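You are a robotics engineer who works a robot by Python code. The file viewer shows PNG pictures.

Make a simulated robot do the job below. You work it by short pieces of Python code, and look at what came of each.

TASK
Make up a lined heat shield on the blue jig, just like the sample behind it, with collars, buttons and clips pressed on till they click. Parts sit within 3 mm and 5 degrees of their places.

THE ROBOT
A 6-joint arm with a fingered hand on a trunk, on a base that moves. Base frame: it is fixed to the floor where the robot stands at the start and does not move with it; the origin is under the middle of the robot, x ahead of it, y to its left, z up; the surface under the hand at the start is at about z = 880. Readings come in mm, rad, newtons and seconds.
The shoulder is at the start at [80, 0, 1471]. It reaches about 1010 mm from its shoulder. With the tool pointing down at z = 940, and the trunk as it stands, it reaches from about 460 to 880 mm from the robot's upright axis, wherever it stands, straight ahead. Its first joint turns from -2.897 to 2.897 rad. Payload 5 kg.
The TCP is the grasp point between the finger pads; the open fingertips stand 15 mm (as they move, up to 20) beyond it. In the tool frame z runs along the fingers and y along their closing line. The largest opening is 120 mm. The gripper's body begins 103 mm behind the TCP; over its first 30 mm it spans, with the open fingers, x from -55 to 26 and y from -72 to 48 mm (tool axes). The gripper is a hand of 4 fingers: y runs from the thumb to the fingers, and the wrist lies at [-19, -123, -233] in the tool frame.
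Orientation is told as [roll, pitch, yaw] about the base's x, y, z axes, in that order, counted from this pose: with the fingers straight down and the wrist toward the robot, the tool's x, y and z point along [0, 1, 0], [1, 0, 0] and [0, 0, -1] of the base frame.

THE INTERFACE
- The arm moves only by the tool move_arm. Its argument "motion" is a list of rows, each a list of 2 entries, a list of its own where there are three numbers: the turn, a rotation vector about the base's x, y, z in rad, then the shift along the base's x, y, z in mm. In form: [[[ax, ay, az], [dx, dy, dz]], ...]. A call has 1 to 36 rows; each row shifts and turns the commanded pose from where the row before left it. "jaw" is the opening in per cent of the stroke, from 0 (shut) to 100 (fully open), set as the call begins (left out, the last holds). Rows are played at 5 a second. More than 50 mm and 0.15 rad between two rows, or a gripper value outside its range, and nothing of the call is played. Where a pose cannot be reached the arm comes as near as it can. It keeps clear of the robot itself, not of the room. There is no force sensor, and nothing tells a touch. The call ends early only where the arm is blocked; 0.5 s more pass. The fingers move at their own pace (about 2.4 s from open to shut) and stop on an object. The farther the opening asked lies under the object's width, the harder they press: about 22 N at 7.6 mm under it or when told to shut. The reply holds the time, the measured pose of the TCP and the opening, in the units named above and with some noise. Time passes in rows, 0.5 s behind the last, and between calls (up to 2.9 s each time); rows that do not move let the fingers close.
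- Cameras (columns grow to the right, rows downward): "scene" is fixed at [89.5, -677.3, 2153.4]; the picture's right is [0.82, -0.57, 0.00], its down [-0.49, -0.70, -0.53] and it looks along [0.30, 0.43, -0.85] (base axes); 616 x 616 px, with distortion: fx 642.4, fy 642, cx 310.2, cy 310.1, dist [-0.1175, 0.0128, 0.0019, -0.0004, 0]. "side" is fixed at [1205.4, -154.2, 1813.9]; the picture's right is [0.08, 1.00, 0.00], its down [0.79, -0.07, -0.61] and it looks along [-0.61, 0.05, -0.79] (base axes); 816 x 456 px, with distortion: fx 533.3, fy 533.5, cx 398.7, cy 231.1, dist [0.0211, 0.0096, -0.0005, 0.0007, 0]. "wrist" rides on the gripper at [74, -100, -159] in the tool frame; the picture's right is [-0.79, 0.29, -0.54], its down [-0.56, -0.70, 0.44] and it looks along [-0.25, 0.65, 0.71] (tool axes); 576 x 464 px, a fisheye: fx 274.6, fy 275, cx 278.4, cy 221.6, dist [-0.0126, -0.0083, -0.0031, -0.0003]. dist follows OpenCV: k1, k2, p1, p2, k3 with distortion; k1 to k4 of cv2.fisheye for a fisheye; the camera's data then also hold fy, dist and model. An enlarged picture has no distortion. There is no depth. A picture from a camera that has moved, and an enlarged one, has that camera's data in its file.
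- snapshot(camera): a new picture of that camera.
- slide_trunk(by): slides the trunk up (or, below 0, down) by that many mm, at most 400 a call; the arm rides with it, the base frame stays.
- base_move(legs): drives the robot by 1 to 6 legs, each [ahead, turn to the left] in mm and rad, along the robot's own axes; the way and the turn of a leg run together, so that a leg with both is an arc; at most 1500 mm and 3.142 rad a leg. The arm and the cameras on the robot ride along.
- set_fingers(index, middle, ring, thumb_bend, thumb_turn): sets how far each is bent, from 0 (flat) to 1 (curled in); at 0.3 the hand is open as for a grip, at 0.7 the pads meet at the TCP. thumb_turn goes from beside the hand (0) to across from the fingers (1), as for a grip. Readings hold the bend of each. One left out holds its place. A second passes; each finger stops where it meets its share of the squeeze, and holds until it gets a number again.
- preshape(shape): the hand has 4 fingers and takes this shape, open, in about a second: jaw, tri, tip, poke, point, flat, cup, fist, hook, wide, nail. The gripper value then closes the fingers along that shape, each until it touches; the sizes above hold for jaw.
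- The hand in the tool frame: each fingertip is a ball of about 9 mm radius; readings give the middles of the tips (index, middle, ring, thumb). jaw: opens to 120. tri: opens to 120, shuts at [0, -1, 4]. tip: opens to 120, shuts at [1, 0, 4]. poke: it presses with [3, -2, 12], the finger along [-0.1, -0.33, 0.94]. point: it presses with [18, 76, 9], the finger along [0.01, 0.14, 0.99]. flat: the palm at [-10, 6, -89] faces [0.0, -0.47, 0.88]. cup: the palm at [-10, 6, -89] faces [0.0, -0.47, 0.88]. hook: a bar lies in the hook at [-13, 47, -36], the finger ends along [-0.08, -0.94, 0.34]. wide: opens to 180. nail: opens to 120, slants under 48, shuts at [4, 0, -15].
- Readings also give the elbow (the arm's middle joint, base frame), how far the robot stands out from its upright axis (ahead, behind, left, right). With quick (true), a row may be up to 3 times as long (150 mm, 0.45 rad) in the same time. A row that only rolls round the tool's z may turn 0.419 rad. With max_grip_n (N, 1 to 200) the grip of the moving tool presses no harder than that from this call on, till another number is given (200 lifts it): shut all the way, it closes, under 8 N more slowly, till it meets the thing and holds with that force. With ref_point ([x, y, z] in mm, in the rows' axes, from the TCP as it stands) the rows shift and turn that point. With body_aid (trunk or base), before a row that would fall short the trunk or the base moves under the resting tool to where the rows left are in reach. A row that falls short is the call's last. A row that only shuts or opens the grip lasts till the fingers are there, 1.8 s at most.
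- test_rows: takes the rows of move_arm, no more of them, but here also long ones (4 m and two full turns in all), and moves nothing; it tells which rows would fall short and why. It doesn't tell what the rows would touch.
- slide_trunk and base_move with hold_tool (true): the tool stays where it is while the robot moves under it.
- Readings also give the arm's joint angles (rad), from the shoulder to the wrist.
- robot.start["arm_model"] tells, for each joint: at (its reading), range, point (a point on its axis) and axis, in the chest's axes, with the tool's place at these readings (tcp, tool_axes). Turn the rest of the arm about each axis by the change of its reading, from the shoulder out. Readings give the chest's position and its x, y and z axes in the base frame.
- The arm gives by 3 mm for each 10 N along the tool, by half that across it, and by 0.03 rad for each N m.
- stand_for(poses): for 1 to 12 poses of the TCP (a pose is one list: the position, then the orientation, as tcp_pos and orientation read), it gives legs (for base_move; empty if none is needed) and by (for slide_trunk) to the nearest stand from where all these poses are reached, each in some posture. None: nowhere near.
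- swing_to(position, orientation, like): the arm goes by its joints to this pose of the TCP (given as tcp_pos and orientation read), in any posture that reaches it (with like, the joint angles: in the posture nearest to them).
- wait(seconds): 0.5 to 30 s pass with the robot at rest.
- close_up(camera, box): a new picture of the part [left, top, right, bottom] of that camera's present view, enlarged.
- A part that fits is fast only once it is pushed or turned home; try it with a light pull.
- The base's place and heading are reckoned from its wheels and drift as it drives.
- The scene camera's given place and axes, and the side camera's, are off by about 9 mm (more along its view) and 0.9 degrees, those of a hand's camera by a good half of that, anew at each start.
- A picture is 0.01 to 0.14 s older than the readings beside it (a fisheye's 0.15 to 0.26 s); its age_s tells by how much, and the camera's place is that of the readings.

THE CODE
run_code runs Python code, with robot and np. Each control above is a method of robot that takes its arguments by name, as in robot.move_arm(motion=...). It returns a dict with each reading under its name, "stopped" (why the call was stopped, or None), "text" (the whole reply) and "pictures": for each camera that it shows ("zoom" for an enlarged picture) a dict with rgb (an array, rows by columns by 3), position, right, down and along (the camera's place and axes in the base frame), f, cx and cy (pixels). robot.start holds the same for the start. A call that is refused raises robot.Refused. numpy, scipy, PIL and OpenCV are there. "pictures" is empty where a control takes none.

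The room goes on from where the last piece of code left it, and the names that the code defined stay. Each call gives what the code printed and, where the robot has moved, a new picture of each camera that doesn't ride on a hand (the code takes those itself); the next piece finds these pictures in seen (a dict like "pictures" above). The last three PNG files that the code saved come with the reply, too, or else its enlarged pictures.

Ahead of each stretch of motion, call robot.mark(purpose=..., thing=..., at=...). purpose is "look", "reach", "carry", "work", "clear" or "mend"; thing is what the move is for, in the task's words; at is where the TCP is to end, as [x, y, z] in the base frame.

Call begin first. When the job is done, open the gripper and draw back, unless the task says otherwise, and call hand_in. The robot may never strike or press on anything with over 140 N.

Request:
begin()

```text
The code runs in /workdir/runs/start0.
clock: 0.0
tcp_pos: [661.9, 268.1, 1113.2]
orientation: [-0.001, 0.0, 0.0]
width: 119.6
shape: jaw
bend: [0.3, 0.3, 0.3, 0.3, 0.97]
fingertips: [[8.0, 67.0, 3.7], [-13.3, 69.0, 4.9], [-36.1, 69.6, 0.6], [-0.2, -69.0, 1.7]]
joint angles: [-0.497, 0.552, 0.0, 1.763, -0.295, -1.723, 0.363]
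elbow: [298.4, 116.7, 1144.6]
trunk travel left (down, up): [-750.0, 90.0]
robot x, y, heading: [4.6, 4.5, 0.001]
stands out: [754.0, 296.0, 360.0, 338.0]
chest position: [-0.7, -0.2, 1469.7]
chest axes: [[1.0, 0.0, -0.0001], [0.0, 1.0, -0.0001], [0.0001, 0.0001, 1.0]]
at 0 s; pictures: scene, side
```

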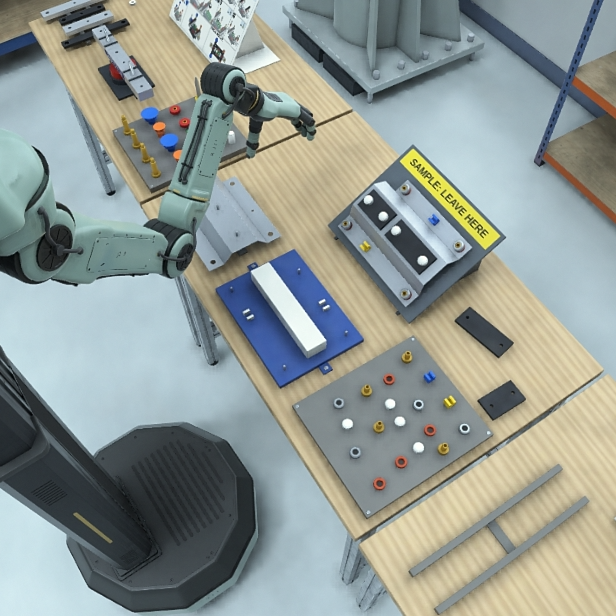

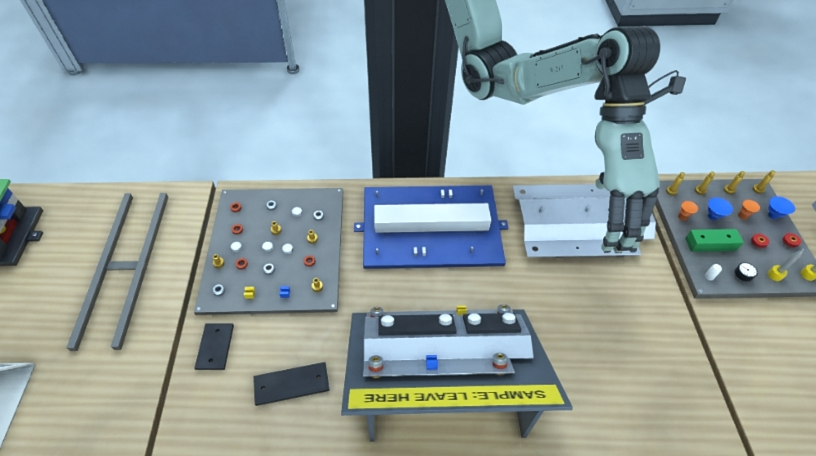

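```python
import json
print({k:v for k,v in robot.start.items() if k not in('pictures',)})
for k,p in robot.start['pictures'].items():
    print(k,{a:b for a,b in p.items() if a!='rgb'})
r=robot.close_up(camera='scene',box=[320,135,520,335])
print({a:b for a,b in r['pictures']['zoom'].items() if a!='rgb'}, r['pictures']['zoom']['rgb'].shape)
r=robot.close_up(camera='side',box=[335,290,575,425])
r=robot.close_up(camera='scene',box=[205,235,375,405])
```

```text
{'stopped': None, 'text': 'clock: 0.0\ntcp_pos: [661.9, 268.1, 1113.2]\norientation: [-0.001, 0.0, 0.0]\nwidth: 119.6\nshape: jaw\nbend: [0.3, 0.3, 0.3, 0.3, 0.97]\nfingertips: [[8.0, 67.0, 3.7], [-13.3, 69.0, 4.9], [-36.1, 69.6, 0.6], [-0.2, -69.0, 1.7]]\njoint angles: [-0.497, 0.552, 0.0, 1.763, -0.295, -1.723, 0.363]\nelbow: [298.4, 116.7, 1144.6]\ntrunk travel left (down, up): [-750.0, 90.0]\nrobot x, y, heading: [4.6, 4.5, 0.001]\nstands out: [754.0, 296.0, 360.0, 338.0]\nchest position: [-0.7, -0.2, 1469.7]\nchest axes: [[1.0, 0.0, -0.0001], [0.0, 1.0, -0.0001], [0.0001, 0.0001, 1.0]]', 'clock': 0.0, 'tcp_pos': [661.9, 268.1, 1113.2], 'orientation': [-0.001, 0.0, 0.0], 'width': 119.6, 'shape': 'jaw', 'bend': [0.3, 0.3, 0.3, 0.3, 0.97], 'fingertips': [[8.0, 67.0, 3.7], [-13.3, 69.0, 4.9], [-36.1, 69.6, 0.6], [-0.2, -69.0, 1.7]], 'joint angles': [-0.497, 0.552, 0.0, 1.763, -0.295, -1.723, 0.363], 'elbow': [298.4, 116.7, 1144.6], 'trunk travel left (down, up)': [-750.0, 90.0], 'robot x, y, heading': [4.6, 4.5, 0.001], 'stands out': [754.0, 296.0, 360.0, 338.0], 'chest position': [-0.7, -0.2, 1469.7], 'chest axes': [[1.0, 0.0, -0.0001], [0.0, 1.0, -0.0001], [0.0001, 0.0001, 1.0]], 'arm_model': {'at': [-0.49707, 0.5517, 0.0, 1.76261, -0.29444, -1.72264, 0.36303], 'range': [[-2.86234, 2.86234], [-1.15192, 2.16421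], [0.0, 0.0], [0.03491, 2.56563], [-2.86234, 2.86234], [-2.00713, 2.00713], [-3.00197, 3.00197]], 'point': [[79.9, -0.1, 105.1], [79.9, -0.1, 0.1], [136.1, 30.4, -103.9], [296.4, 117.4, -326.3], [389.8, 168.1, -281.2], [539.3, 249.2, -124.7], [581.5, 249.2, -180.6]], 'axis': [[0.0001, 0.0001, -1.0], [0.4769, -0.879, 0.0], [0.0, 0.0, 0.0], [0.4769, -0.879, 0.0], [0.6469, 0.351, 0.677], [0.2837, -0.9348, 0.2136], [0.6018, 0.0002, -0.7986]], 'slides': [False, False, False, False, False, False, False], 'tcp': [662.3, 268.7, -357.7], 'tool_axes': [[-0.0001, 1.0, 0.0001], [1.0, 0.0001, 0.0], [0.0, 0.0001, -1.0]]}}
scene {'position': array([  89.5, -677.3, 2153.4]), 'right': array([ 0.8183, -0.5748,  0.    ]), 'down': array([-0.4883, -0.6951, -0.5276]), 'along': array([ 0.3033,  0.4317, -0.8495]), 'f': 642.4, 'cx': 310.2, 'cy': 310.1, 'fy': 642.0, 'dist': array([-0.1175,  0.0128,  0.0019, -0.0004,  0.    ]), 'model': 'radial', 'age_s': 0.035}
wrist {'position': array([ 561.8,  342. , 1272.1]), 'right': array([ 0.2905, -0.7886,  0.5419]), 'down': array([-0.7002, -0.5612, -0.4413]), 'along': array([ 0.6522, -0.2512, -0.7153]), 'f': 274.6, 'cx': 278.4, 'cy': 221.6, 'fy': 275.0, 'dist': array([-0.0126, -0.0083, -0.0031, -0.0003]), 'model': 'fisheye', 'age_s': 0.219}
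side {'position': array([1205.4, -154.2, 1813.9]), 'right': array([0.0842, 0.9964, 0.    ]), 'down': array([ 0.7917, -0.0669, -0.6073]), 'along': array([-0.6051,  0.0512, -0.7945]), 'f': 533.3, 'cx': 398.7, 'cy': 231.1, 'fy': 533.5, 'dist': array([ 0.0211,  0.0096, -0.0005,  0.0007,  0.    ]), 'model': 'radial', 'age_s': 0.04}
{'position': array([  89.5, -677.3, 2153.4]), 'right': array([ 0.8183, -0.5748,  0.    ]), 'down': array([-0.4883, -0.6951, -0.5276]), 'along': array([ 0.3033,  0.4317, -0.8495]), 'f': 1930.0, 'cx': -29.6, 'cy': 539.9, 'age_s': 0.035} (616, 616, 3)
at 0 s; pictures: 002_zoom.png, 003_zoom.png, 004_zoom.png
```

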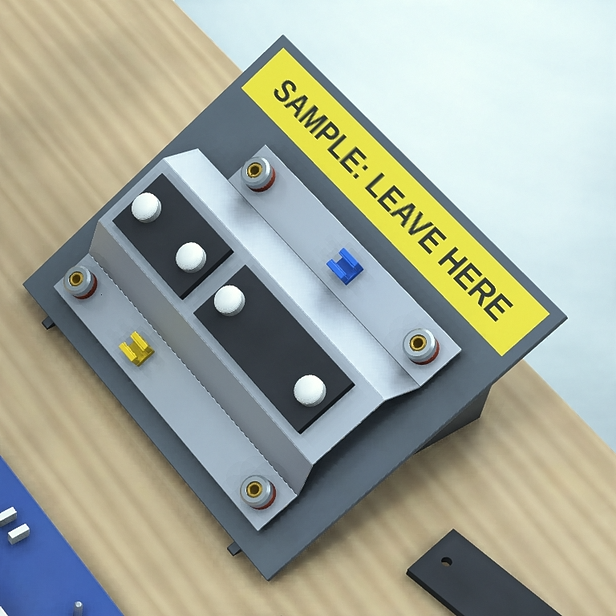

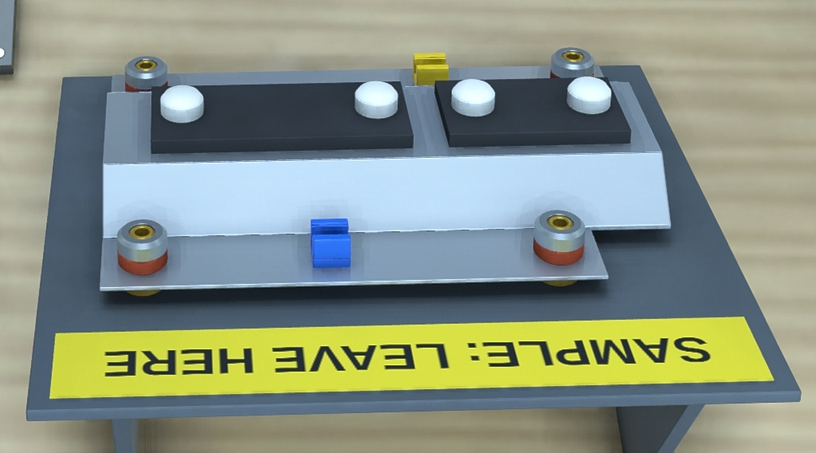

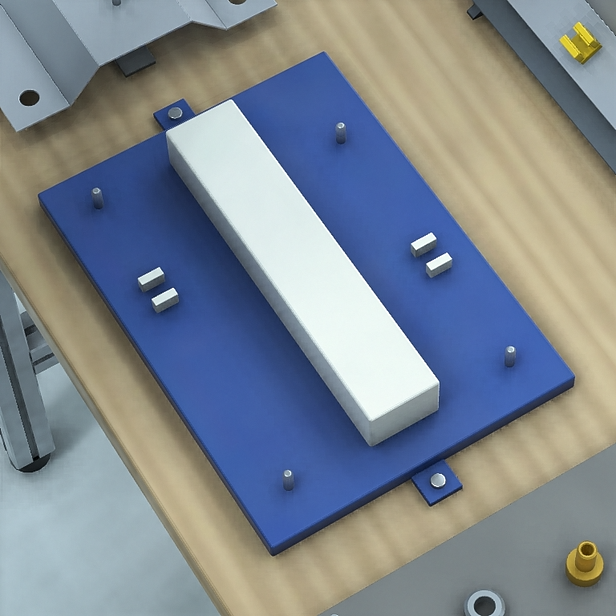

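```python
r=robot.close_up(camera='scene',box=[285,325,505,525])
r=robot.close_up(camera='side',box=[185,180,355,325])
r=robot.close_up(camera='side',box=[500,170,670,270])
```

```text
at 0 s; pictures: 005_zoom.png, 006_zoom.png, 007_zoom.png
```

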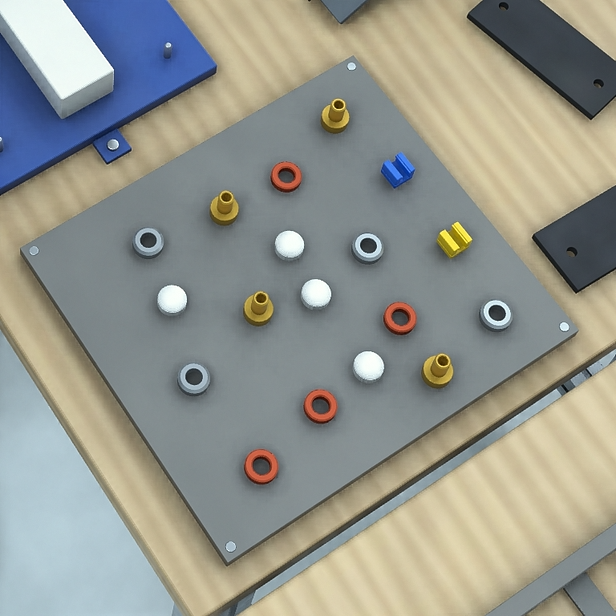

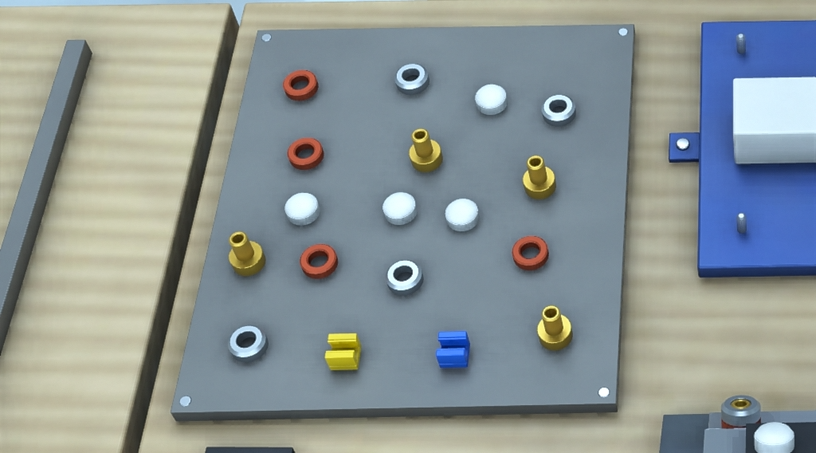

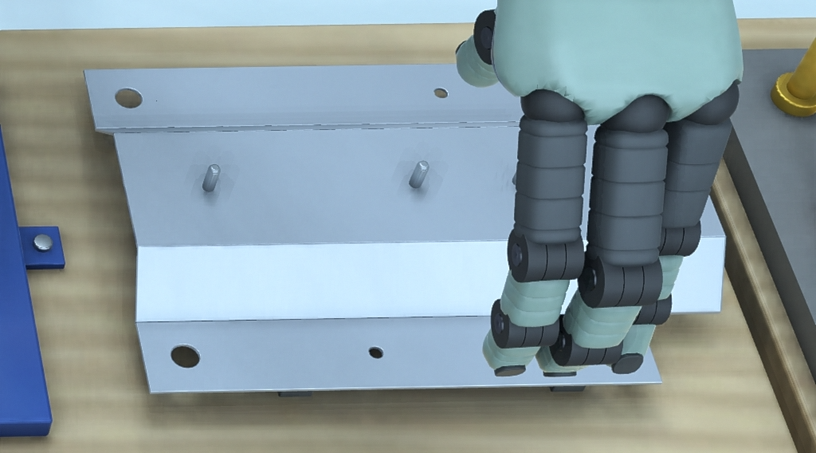

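```python
from PIL import Image
r=robot.close_up(camera='scene',box=[180,170,290,280])
Image.fromarray(r['pictures']['zoom']['rgb']).save('a.png')
r=robot.close_up(camera='side',box=[345,175,520,275])
Image.fromarray(r['pictures']['zoom']['rgb']).save('b.png')
r=robot.snapshot(camera='wrist')
Image.fromarray(r['pictures']['wrist']['rgb']).resize((1152,928),Image.LANCZOS).save('c.png')
```

```text
at 0 s; pictures: a.png, b.png, c.png
```

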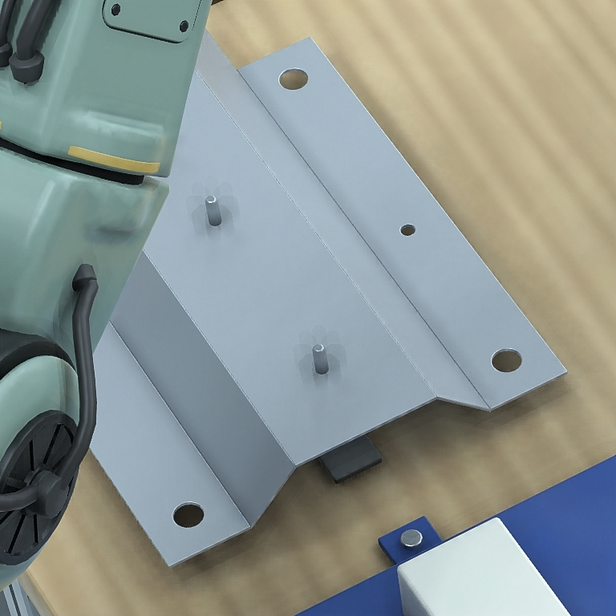

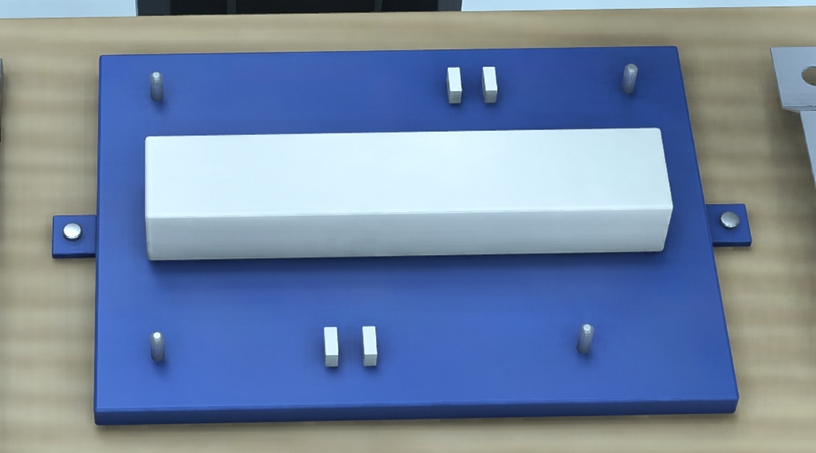

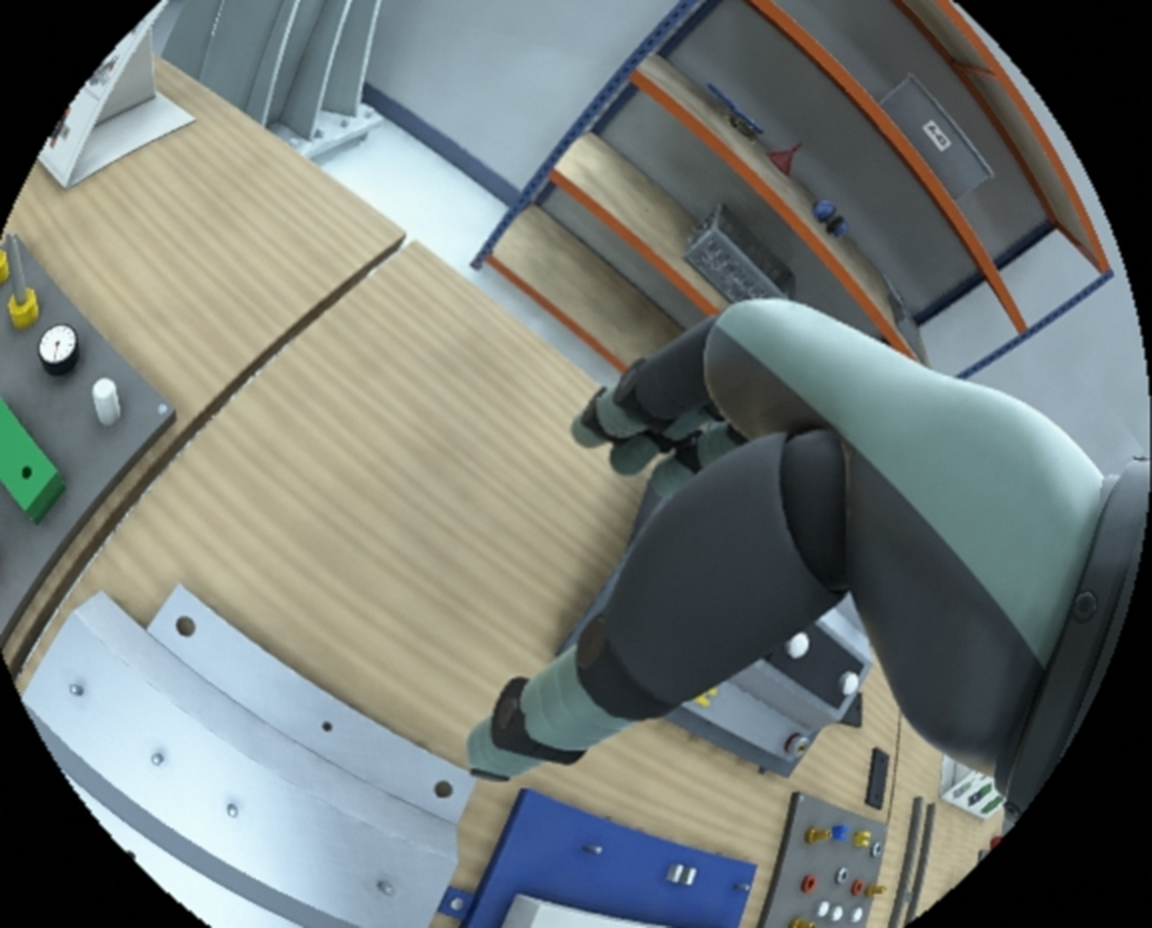

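```python
def zoom(cam,box,name=None,scale=1):
    r=robot.close_up(camera=cam,box=[int(round(b)) for b in box])
    p=r['pictures']['zoom']
    if name:
        im=Image.fromarray(p['rgb'])
        if scale!=1: im=im.resize((int(im.width*scale),int(im.height*scale)),Image.LANCZOS)
        im.save(name)
    return p
p=zoom('side',[355,340,445,390],'a.png',1.5)
p=zoom('side',[440,295,530,345],'b.png',1.5)
p=zoom('scene',[335,205,425,305],'c.png',1.6)
```

```text
at 0 s; pictures: a.png, b.png, c.png
```

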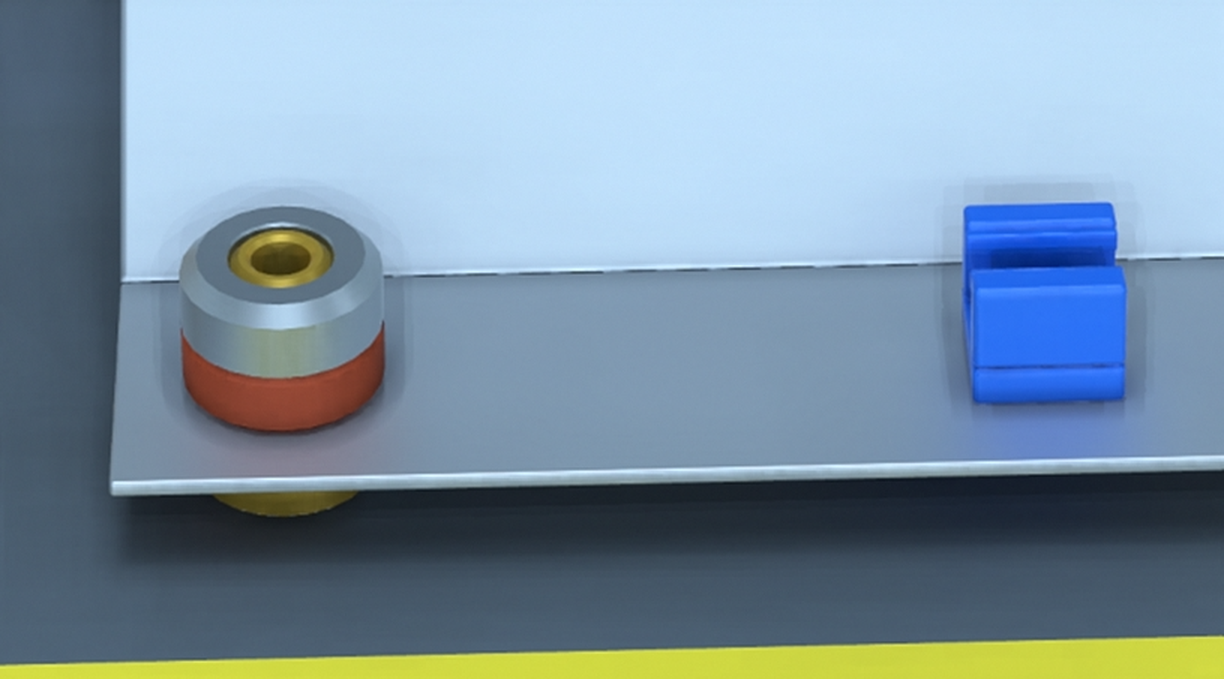

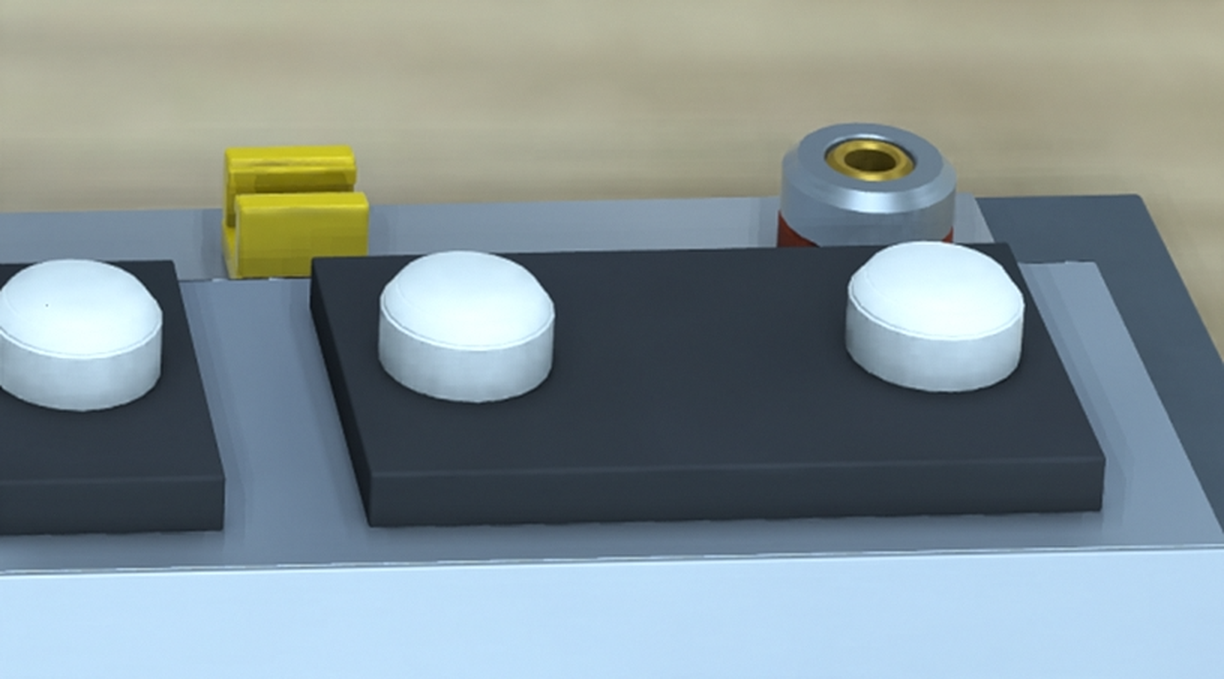

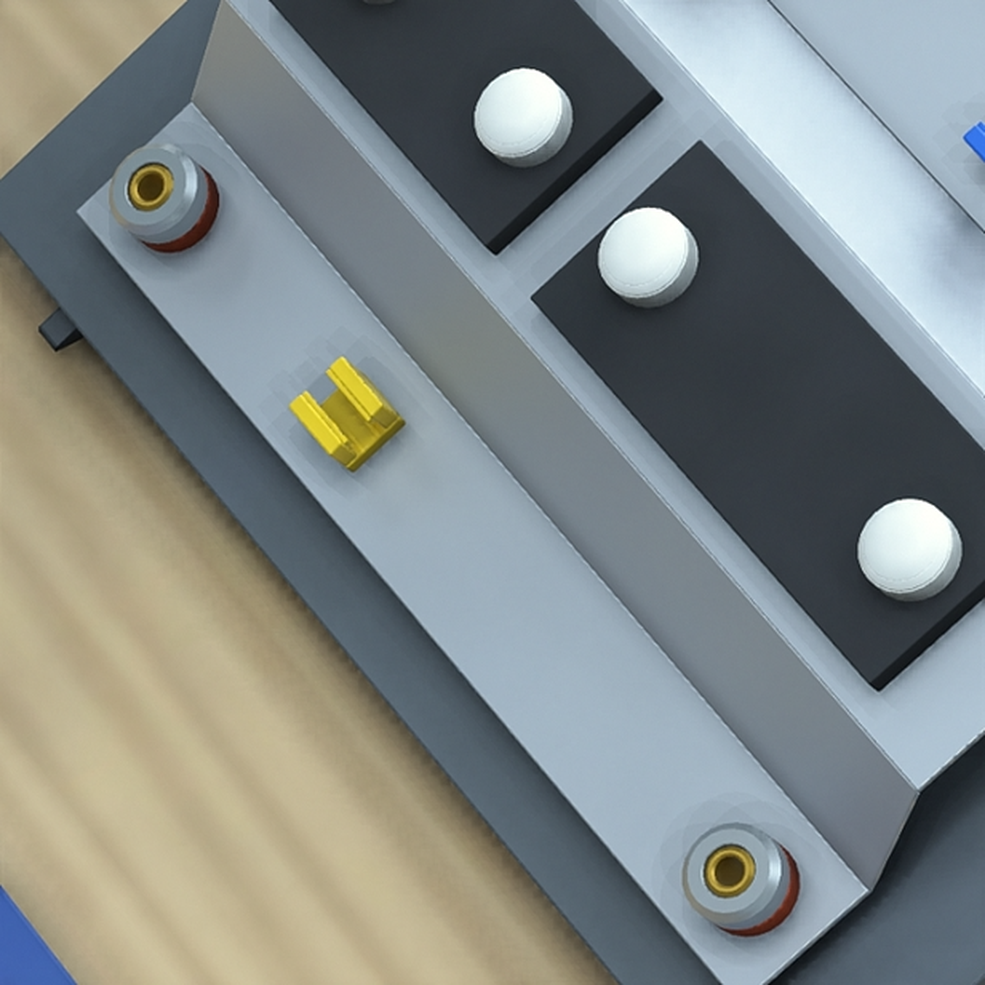

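```python
p=zoom('side',[205,245,335,315],'a.png',1.5)
p=zoom('side',[190,315,340,410],'b.png',1.5)
p=zoom('scene',[385,345,485,445],'c.png',1.6)
```

```text
at 0 s; pictures: a.png, b.png, c.png
```

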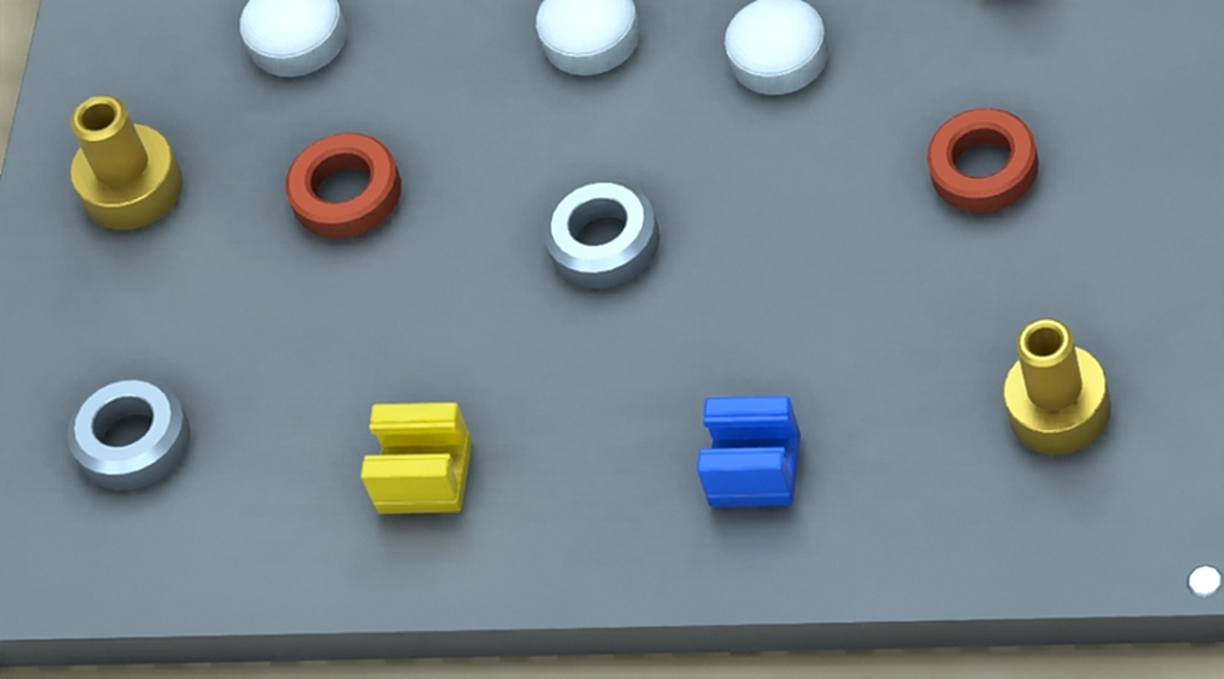

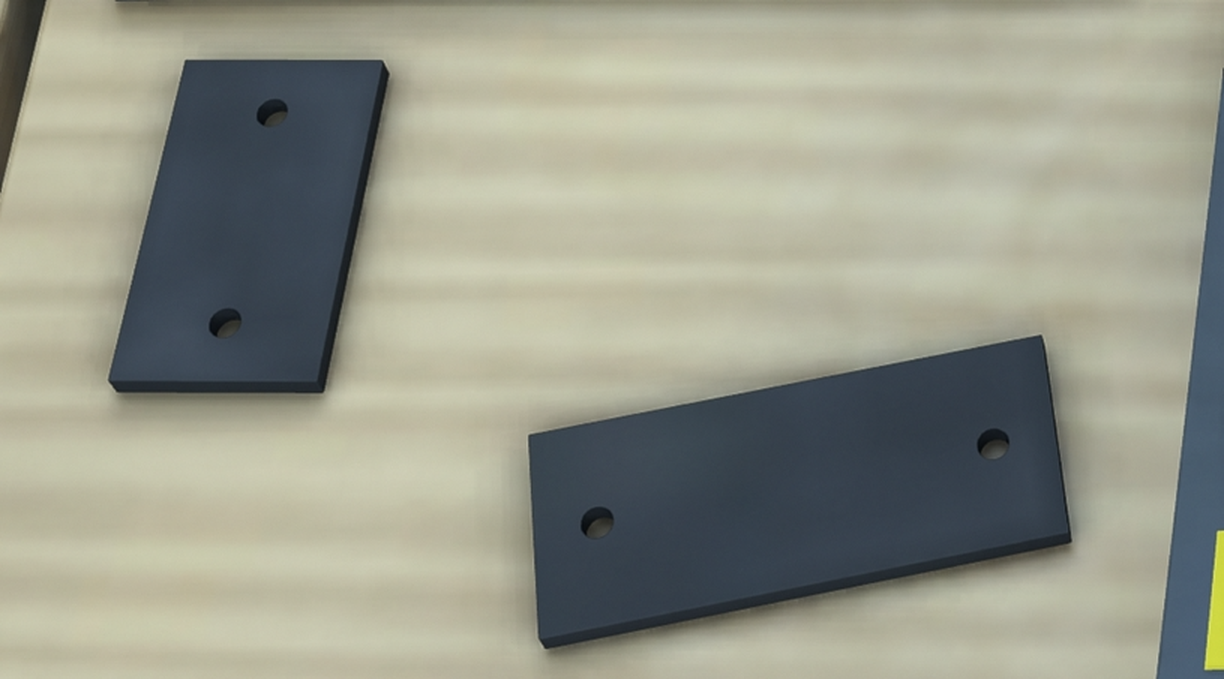

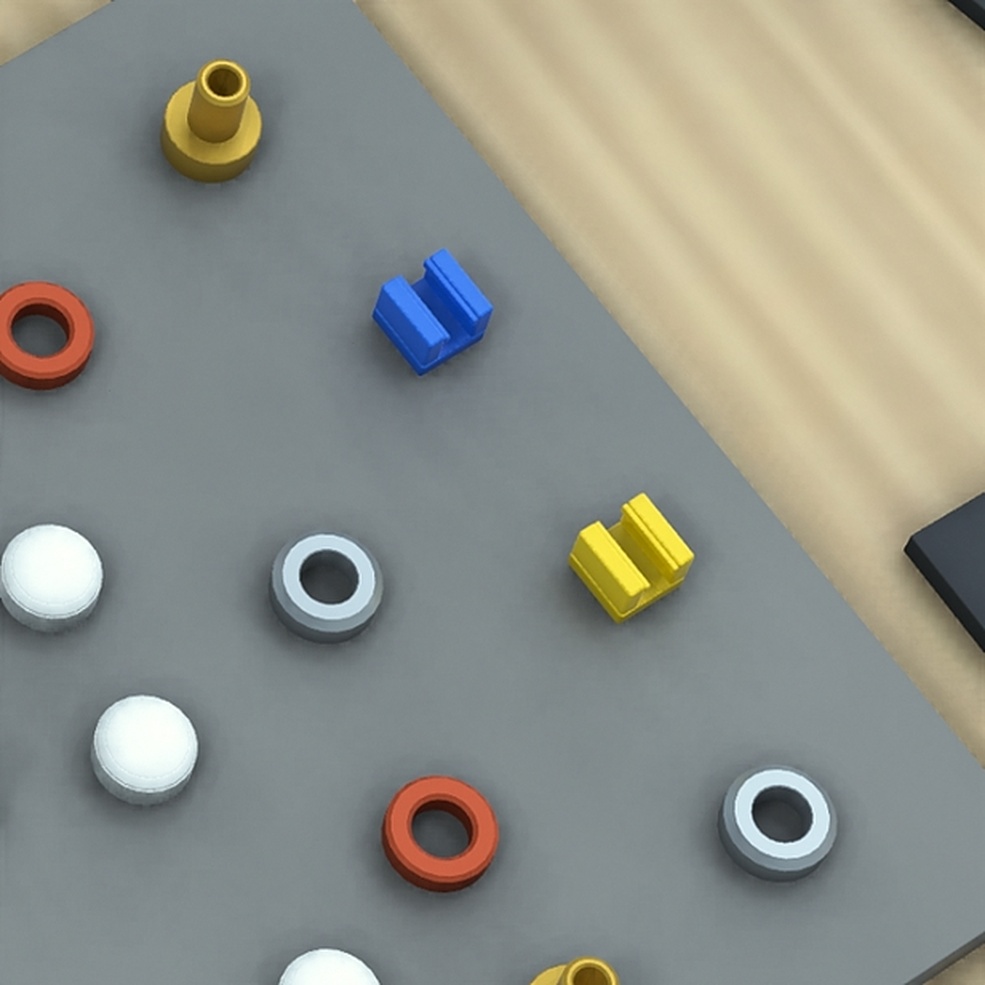

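```python
import cv2, pickle, time
from scipy.spatial.transform import Rotation as Rot
from scipy.optimize import least_squares
from scipy import ndimage as ndi
S0=robot.start['pictures']
def axes(p): 
    M=np.array([p['right'],p['down'],p['along']],float)
    U,_,Vt=np.linalg.svd(M); return U@Vt
tiles={'scene':[],'side':[]}
t=time.time()
for y in range(150,520,85):
    for x in range(180,530,85):
        p=zoom('scene',[x,y,x+102,y+102]); tiles['scene'].append(p)
for y in range(165,400,62):
    for x in range(180,760,115):
        p=zoom('side',[x,y,x+136,y+76]); tiles['side'].append(p)
print(time.time()-t)
for c in tiles:
    print(c,[(p['f'],p['cx'],p['cy']) for p in tiles[c][:4]],tiles[c][0]['rgb'].shape, tiles[c][0].keys())
MOS={}
for c,F in (('scene',3900.),('side',3200.)):
    T=tiles[c]
    x0=min((0-p['cx'])/p['f'] for p in T); x1=max((p['rgb'].shape[1]-p['cx'])/p['f'] for p in T)
    y0=min((0-p['cy'])/p['f'] for p in T); y1=max((p['rgb'].shape[0]-p['cy'])/p['f'] for p in T)
    W=int((x1-x0)*F);H=int((y1-y0)*F); cx=-x0*F; cy=-y0*F
    acc=np.zeros((H,W,3),np.float32); wt=np.zeros((H,W),np.float32)
    for p in T:
        s=F/p['f']; A=np.array([[s,0,cx-s*p['cx']],[0,s,cy-s*p['cy']]])
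        h,w=p['rgb'].shape[:2]
        ww=np.minimum.outer(np.minimum(np.arange(h),np.arange(h)[::-1]),np.minimum(np.arange(w),np.arange(w)[::-1])).astype(np.float32)
        ww=np.clip(ww-3,0,None)
        im=cv2.warpAffine(p['rgb'].astype(np.float32),A,(W,H),flags=cv2.INTER_CUBIC); w2=cv2.warpAffine(ww,A,(W,H))
        acc+=im*w2[...,None]; wt+=w2
    MOS[c]=dict(rgb=np.clip(acc/np.maximum(wt,1e-6)[...,None],0,255).astype(np.uint8),f=F,cx=cx,cy=cy,position=T[0]['position'],right=T[0]['right'],down=T[0]['down'],along=T[0]['along'],cam=c)
    print(c,W,H,cx,cy)
    Image.fromarray(MOS[c]['rgb']).resize((W//2,H//2),Image.LANCZOS).save(f'm_{c}.png')
```

```text
Traceback (most recent call last):
  File "code6", line 14, in <module>
    p=zoom('scene',[x,y,x+102,y+102]); tiles['scene'].append(p)
  File "code4", line 3, in zoom
    r=robot.close_up(camera=cam,box=[int(round(b)) for b in box])
Refused: 622 is not a number from 0 to 616
at 0 s; pictures: 018_zoom.png, 019_zoom.png, 020_zoom.png
```

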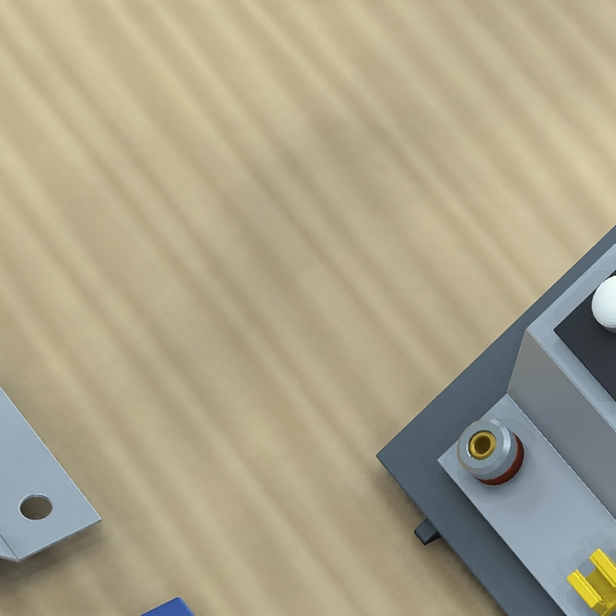

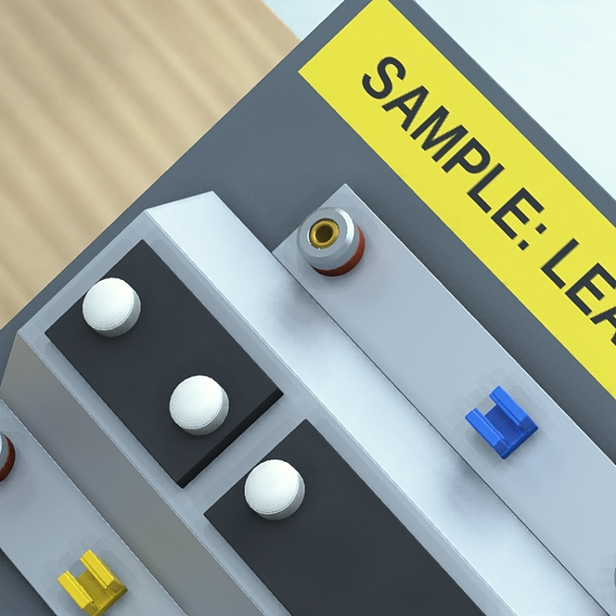

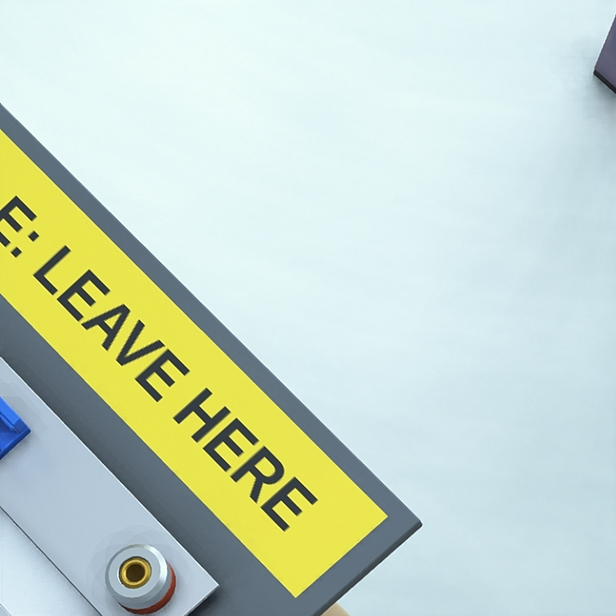

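```python
def mosaic(c,xs,ys):
    F={'scene':3900.,'side':3200.}[c]; bw,bh={'scene':(102,102),'side':(136,76)}[c]
    T=[zoom(c,[x,y,x+bw,y+bh]) for y in ys for x in xs]
    x0=min((0-p['cx'])/p['f'] for p in T); x1=max((p['rgb'].shape[1]-p['cx'])/p['f'] for p in T)
    y0=min((0-p['cy'])/p['f'] for p in T); y1=max((p['rgb'].shape[0]-p['cy'])/p['f'] for p in T)
    W=int((x1-x0)*F);H=int((y1-y0)*F); cx=-x0*F; cy=-y0*F
    acc=np.zeros((H,W,3),np.float32); wt=np.zeros((H,W),np.float32)
    for p in T:
        s=F/p['f']; A=np.array([[s,0,cx-s*p['cx']],[0,s,cy-s*p['cy']]])
        h,w=p['rgb'].shape[:2]
        ww=np.minimum.outer(np.minimum(np.arange(h),np.arange(h)[::-1]),np.minimum(np.arange(w),np.arange(w)[::-1])).astype(np.float32)
        ww=np.clip(ww-3,0,None)
        im=cv2.warpAffine(p['rgb'].astype(np.float32),A,(W,H),flags=cv2.INTER_CUBIC); w2=cv2.warpAffine(ww,A,(W,H))
        acc+=im*w2[...,None]; wt+=w2
    return dict(rgb=np.clip(acc/np.maximum(wt,1e-6)[...,None],0,255).astype(np.uint8),f=F,cx=cx,cy=cy,position=T[0]['position'],right=T[0]['right'],down=T[0]['down'],along=T[0]['along'],cam=c),T
t=time.time()
MOS={}
MOS['scene'],T1=mosaic('scene',range(100,500,84),range(90,520,84))
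MOS['side'],T2=mosaic('side',range(180,681,100),range(165,380,60))
print(time.time()-t)
for c in MOS:
    m=MOS[c];H,W=m['rgb'].shape[:2];print(c,W,H,m['cx'],m['cy'])
    Image.fromarray(m['rgb']).resize((W//3,H//3),Image.LANCZOS).save(f'm_{c}.png')
print([(p['f'],p['cx'],p['cy']) for p in T2[:4]])
```

```text
87.3187325000763
scene 2779 3291 1332.3205426465229 1381.9477109883499
side 3789 1533 1313.0864352915264 396.0101947704604
[(3178.1, 1303.9, 393.3), (3178.1, 709.9, 393.3), (3178.1, 114.6, 393.3), (3178.1, -478.5, 393.3)]
at 0 s; pictures: m_scene.png, m_side.png
```

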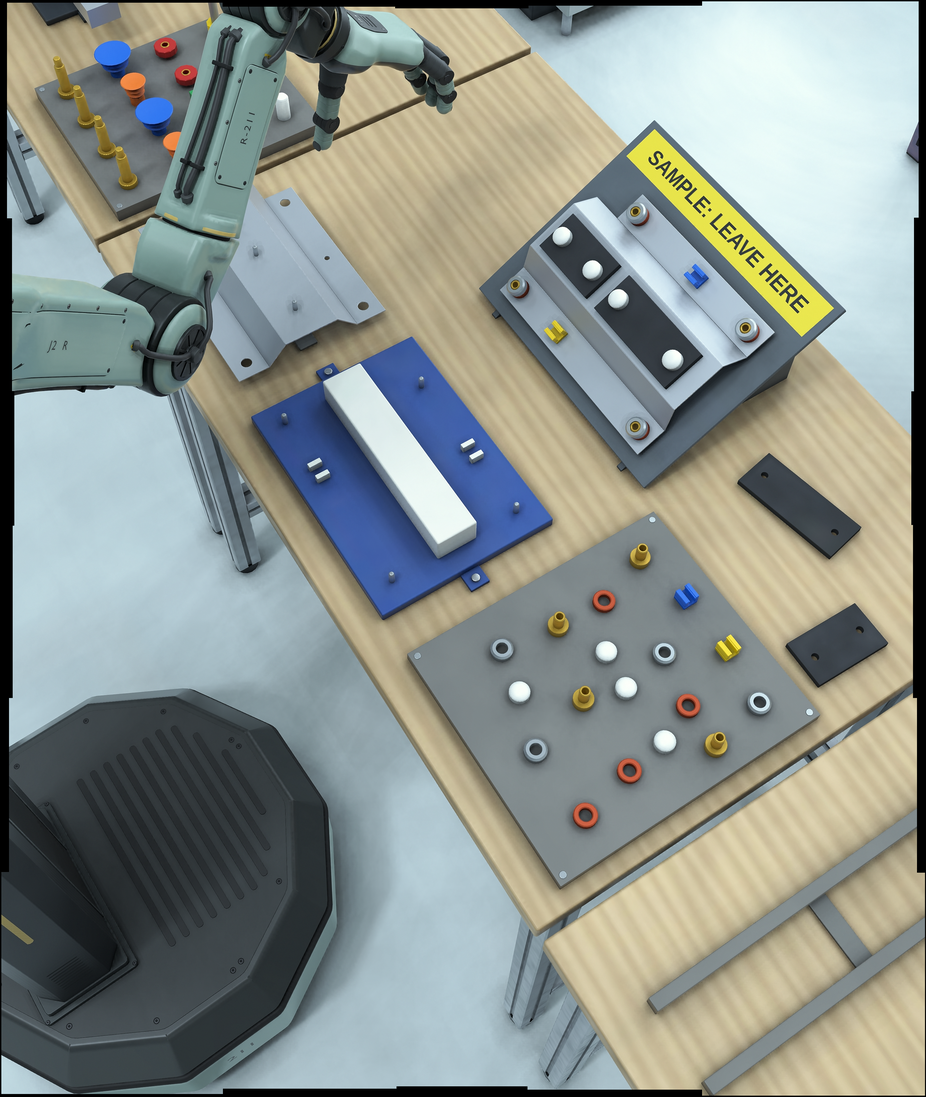

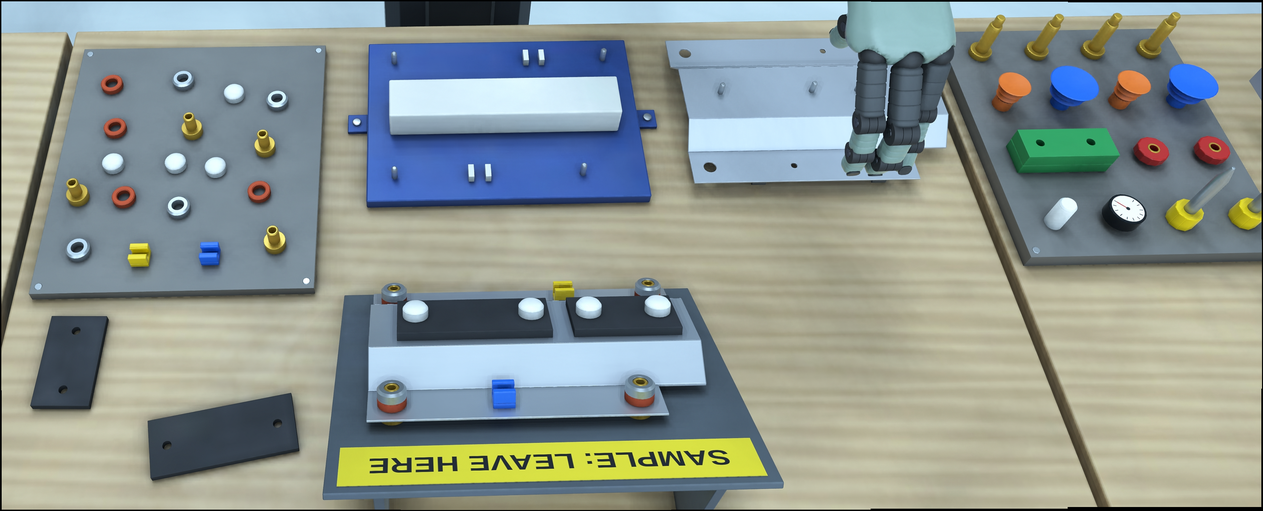

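```python
picks={ # name: scene(1/3), side(1/3)
'ts0':((417.5,656),(318.5,50)),'ts1':((652.5,519.5),(306,281)),'ts2':((809.5,712),(38,286.5)),'ts3':((563,874.5),(90,54)),
'js0':((328.5,371),(647,117)),'js1':((476,577),(356.5,122)),
'sl0':((642.5,549),(273.5,230)),'sl1':((559.5,617),(263,134)),'sl2':((585,691.5),(189.5,117)),'sl3':((719.5,737),(71.5,182.5)),
'rg0':((604.5,599.5),(259,190)),'rg1':((689,704),(123.5,195.5)),'rg2':((629.5,769.5),(115,126.5)),'rg3':((586,814),(112,83)),
'co0':((502,648),(277,98)),'co1':((665,651.5),(177.5,204.5)),'co2':((536.5,748.5),(182.5,78.5)),'co3':((760,701.5),(77,248)),
'ph0':((765,474),(278,423.5)),'ph1':((834.5,531.5),(167,445)),'ph2':((815,656),(76,330.5)),'ph3':((860,630),(63,390)),
'sh0':((363,306),(710,167)),'sh1':((246.5,362.5),(684.5,53.5)),'sh2':((327,258),(794,165.5)),
'ss0':((516,285.5),(647.5,284)),'ss1':((636,211.5),(639.5,382.5)),'ss2':((746,328),(391.5,387.5)),'ss3':((636,427),(394,289.5)),
'sc0':((654.5,121.5),(783,482)),'sc1':((845,310),(323,493)),
}
CORR={'scene':np.zeros(6),'side':np.zeros(6),'wrist':np.zeros(6)}
def campose(p,corr=None):
    c=p['cam']; k=CORR[c] if corr is None else corr
    R=axes(p); C=np.array(p['position'],float)
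    # correction in the camera's own axes
    return Rot.from_rotvec(k[:3]).as_matrix()@R, C+R.T@k[3:]
def proj(p,X,corr=None):
    R,C=campose(p,corr); Y=(np.asarray(X,float)-C)@R.T
    if p.get('model')=='fisheye':
        r=np.hypot(Y[...,0],Y[...,1]); th=np.arctan2(r,Y[...,2]); d=p['dist']
        td=th*(1+d[0]*th**2+d[1]*th**4+d[2]*th**6+d[3]*th**8)
        return np.stack([p['cx']+p['f']*td*Y[...,0]/r,p['cy']+p['fy']*td*Y[...,1]/r],-1)
    x=Y[...,0]/Y[...,2]; y=Y[...,1]/Y[...,2]
    if p.get('model')=='radial':
        d=p['dist']; r2=x*x+y*y; k=1+d[0]*r2+d[1]*r2**2+d[4]*r2**3
        x,y=x*k+2*d[2]*x*y+d[3]*(r2+2*x*x), y*k+d[2]*(r2+2*y*y)+2*d[3]*x*y
        return np.stack([p['cx']+p['f']*x,p['cy']+p['fy']*y],-1)
    return np.stack([p['cx']+p['f']*x,p['cy']+p['f']*y],-1)
def ray(p,uv,corr=None):
    R,C=campose(p,corr); uv=np.asarray(uv,float)
    x=(uv[...,0]-p['cx'])/p['f']; y=(uv[...,1]-p['cy'])/p.get('fy',p['f'])
    if p.get('model')=='fisheye':
        td=np.hypot(x,y); th=td.copy(); d=p['dist']
        for _ in range(20): th=td/(1+d[0]*th**2+d[1]*th**4+d[2]*th**6+d[3]*th**8)
        v=np.stack([np.sin(th)*x/td,np.sin(th)*y/td,np.cos(th)],-1)
    else: v=np.stack([x,y,np.ones_like(x)],-1)
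    v=v@R; return C,v/np.linalg.norm(v,axis=-1,keepdims=True)
def onz(p,uv,z,corr=None):
    C,v=ray(p,uv,corr); return C+v*((z-C[2])/v[...,2])[...,None]
def tri(obs):
    A=np.zeros((3,3));b=np.zeros(3);L=[]
    for p,uv in obs:
        C,v=ray(p,uv); M=np.eye(3)-np.outer(v,v); A+=M;b+=M@C;L.append((M,C))
    X=np.linalg.solve(A,b); return X,[float(np.linalg.norm(M@(X-C))) for M,C in L]
OB={k:{'scene':np.array(a)*3+1,'side':np.array(b)*3+1} for k,(a,b) in picks.items()}
np.set_printoptions(precision=2,suppress=True,linewidth=160)
for k,o in OB.items():
    X,e=tri([(MOS[c],o[c]) for c in o]); print(k,X,np.round(e,1))
```

```text
ts0 [ 378.02 -220.41  897.79] [0.9 0.9]
ts1 [ 681.14 -237.15  901.13] [1.1 1.1]
ts2 [ 666.47 -498.1   901.37] [1.2 1.2]
ts3 [ 363.86 -482.35  898.69] [0.8 0.8]
js0 [499.87 140.67 892.  ] [4.2 4.2]
js1 [ 482.9  -180.34  893.72] [1.8 1.8]
sl0 [ 636.8  -266.81  926.8 ] [0.1 0.1]
sl1 [ 516.29 -278.67  925.57] [0.4 0.4]
sl2 [ 486.99 -357.25  925.17] [0.2 0.2]
sl3 [ 564.3  -470.66  928.26] [0.5 0.5]
rg0 [ 574.17 -284.14  907.1 ] [0.6 0.6]
rg1 [ 570.19 -423.19  907.51] [0.6 0.6]
rg2 [ 478.2  -441.02  906.22] [0.6 0.6]
rg3 [ 415.82 -450.73  905.64] [0.8 0.8]
co0 [ 452.7  -266.43  906.49] [0.8 0.8]
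co1 [ 586.96 -366.43  909.39] [0. 0.]
co2 [ 416.38 -372.09  906.74] [0. 0.]
co3 [ 630.17 -462.67  908.71] [0.6 0.6]
ph0 [ 823.38 -263.95  899.7 ] [0.7 0.7]
ph1 [ 835.25 -361.97  899.64] [0. 0.]
ph2 [ 715.37 -456.43  898.21] [0.8 0.8]
ph3 [ 774.79 -461.63  897.52] [1.2 1.2]
sh0 [581.73 188.82 906.35] [4.6 4.6]
sh1 [422.63 197.94 905.25] [4.4 4.4]
sh2 [586.61 277.81 906.01] [5.2 5.2]
ss0 [733.8   84.69 943.61] [4. 4.]
ss1 [ 866.53   37.52 1030.52] [4.4 4.4]
ss2 [ 855.93 -159.   1031.32] [1.8 1.8]
ss3 [ 721.55 -151.89  944.6 ] [1.7 1.7]
sc0 [ 959.97  120.37 1052.81] [4.9 4.9]
sc1 [ 942.53 -212.45 1055.49] [1.3 1.3]
at 0 s; pictures: none, as the robot has not moved
```

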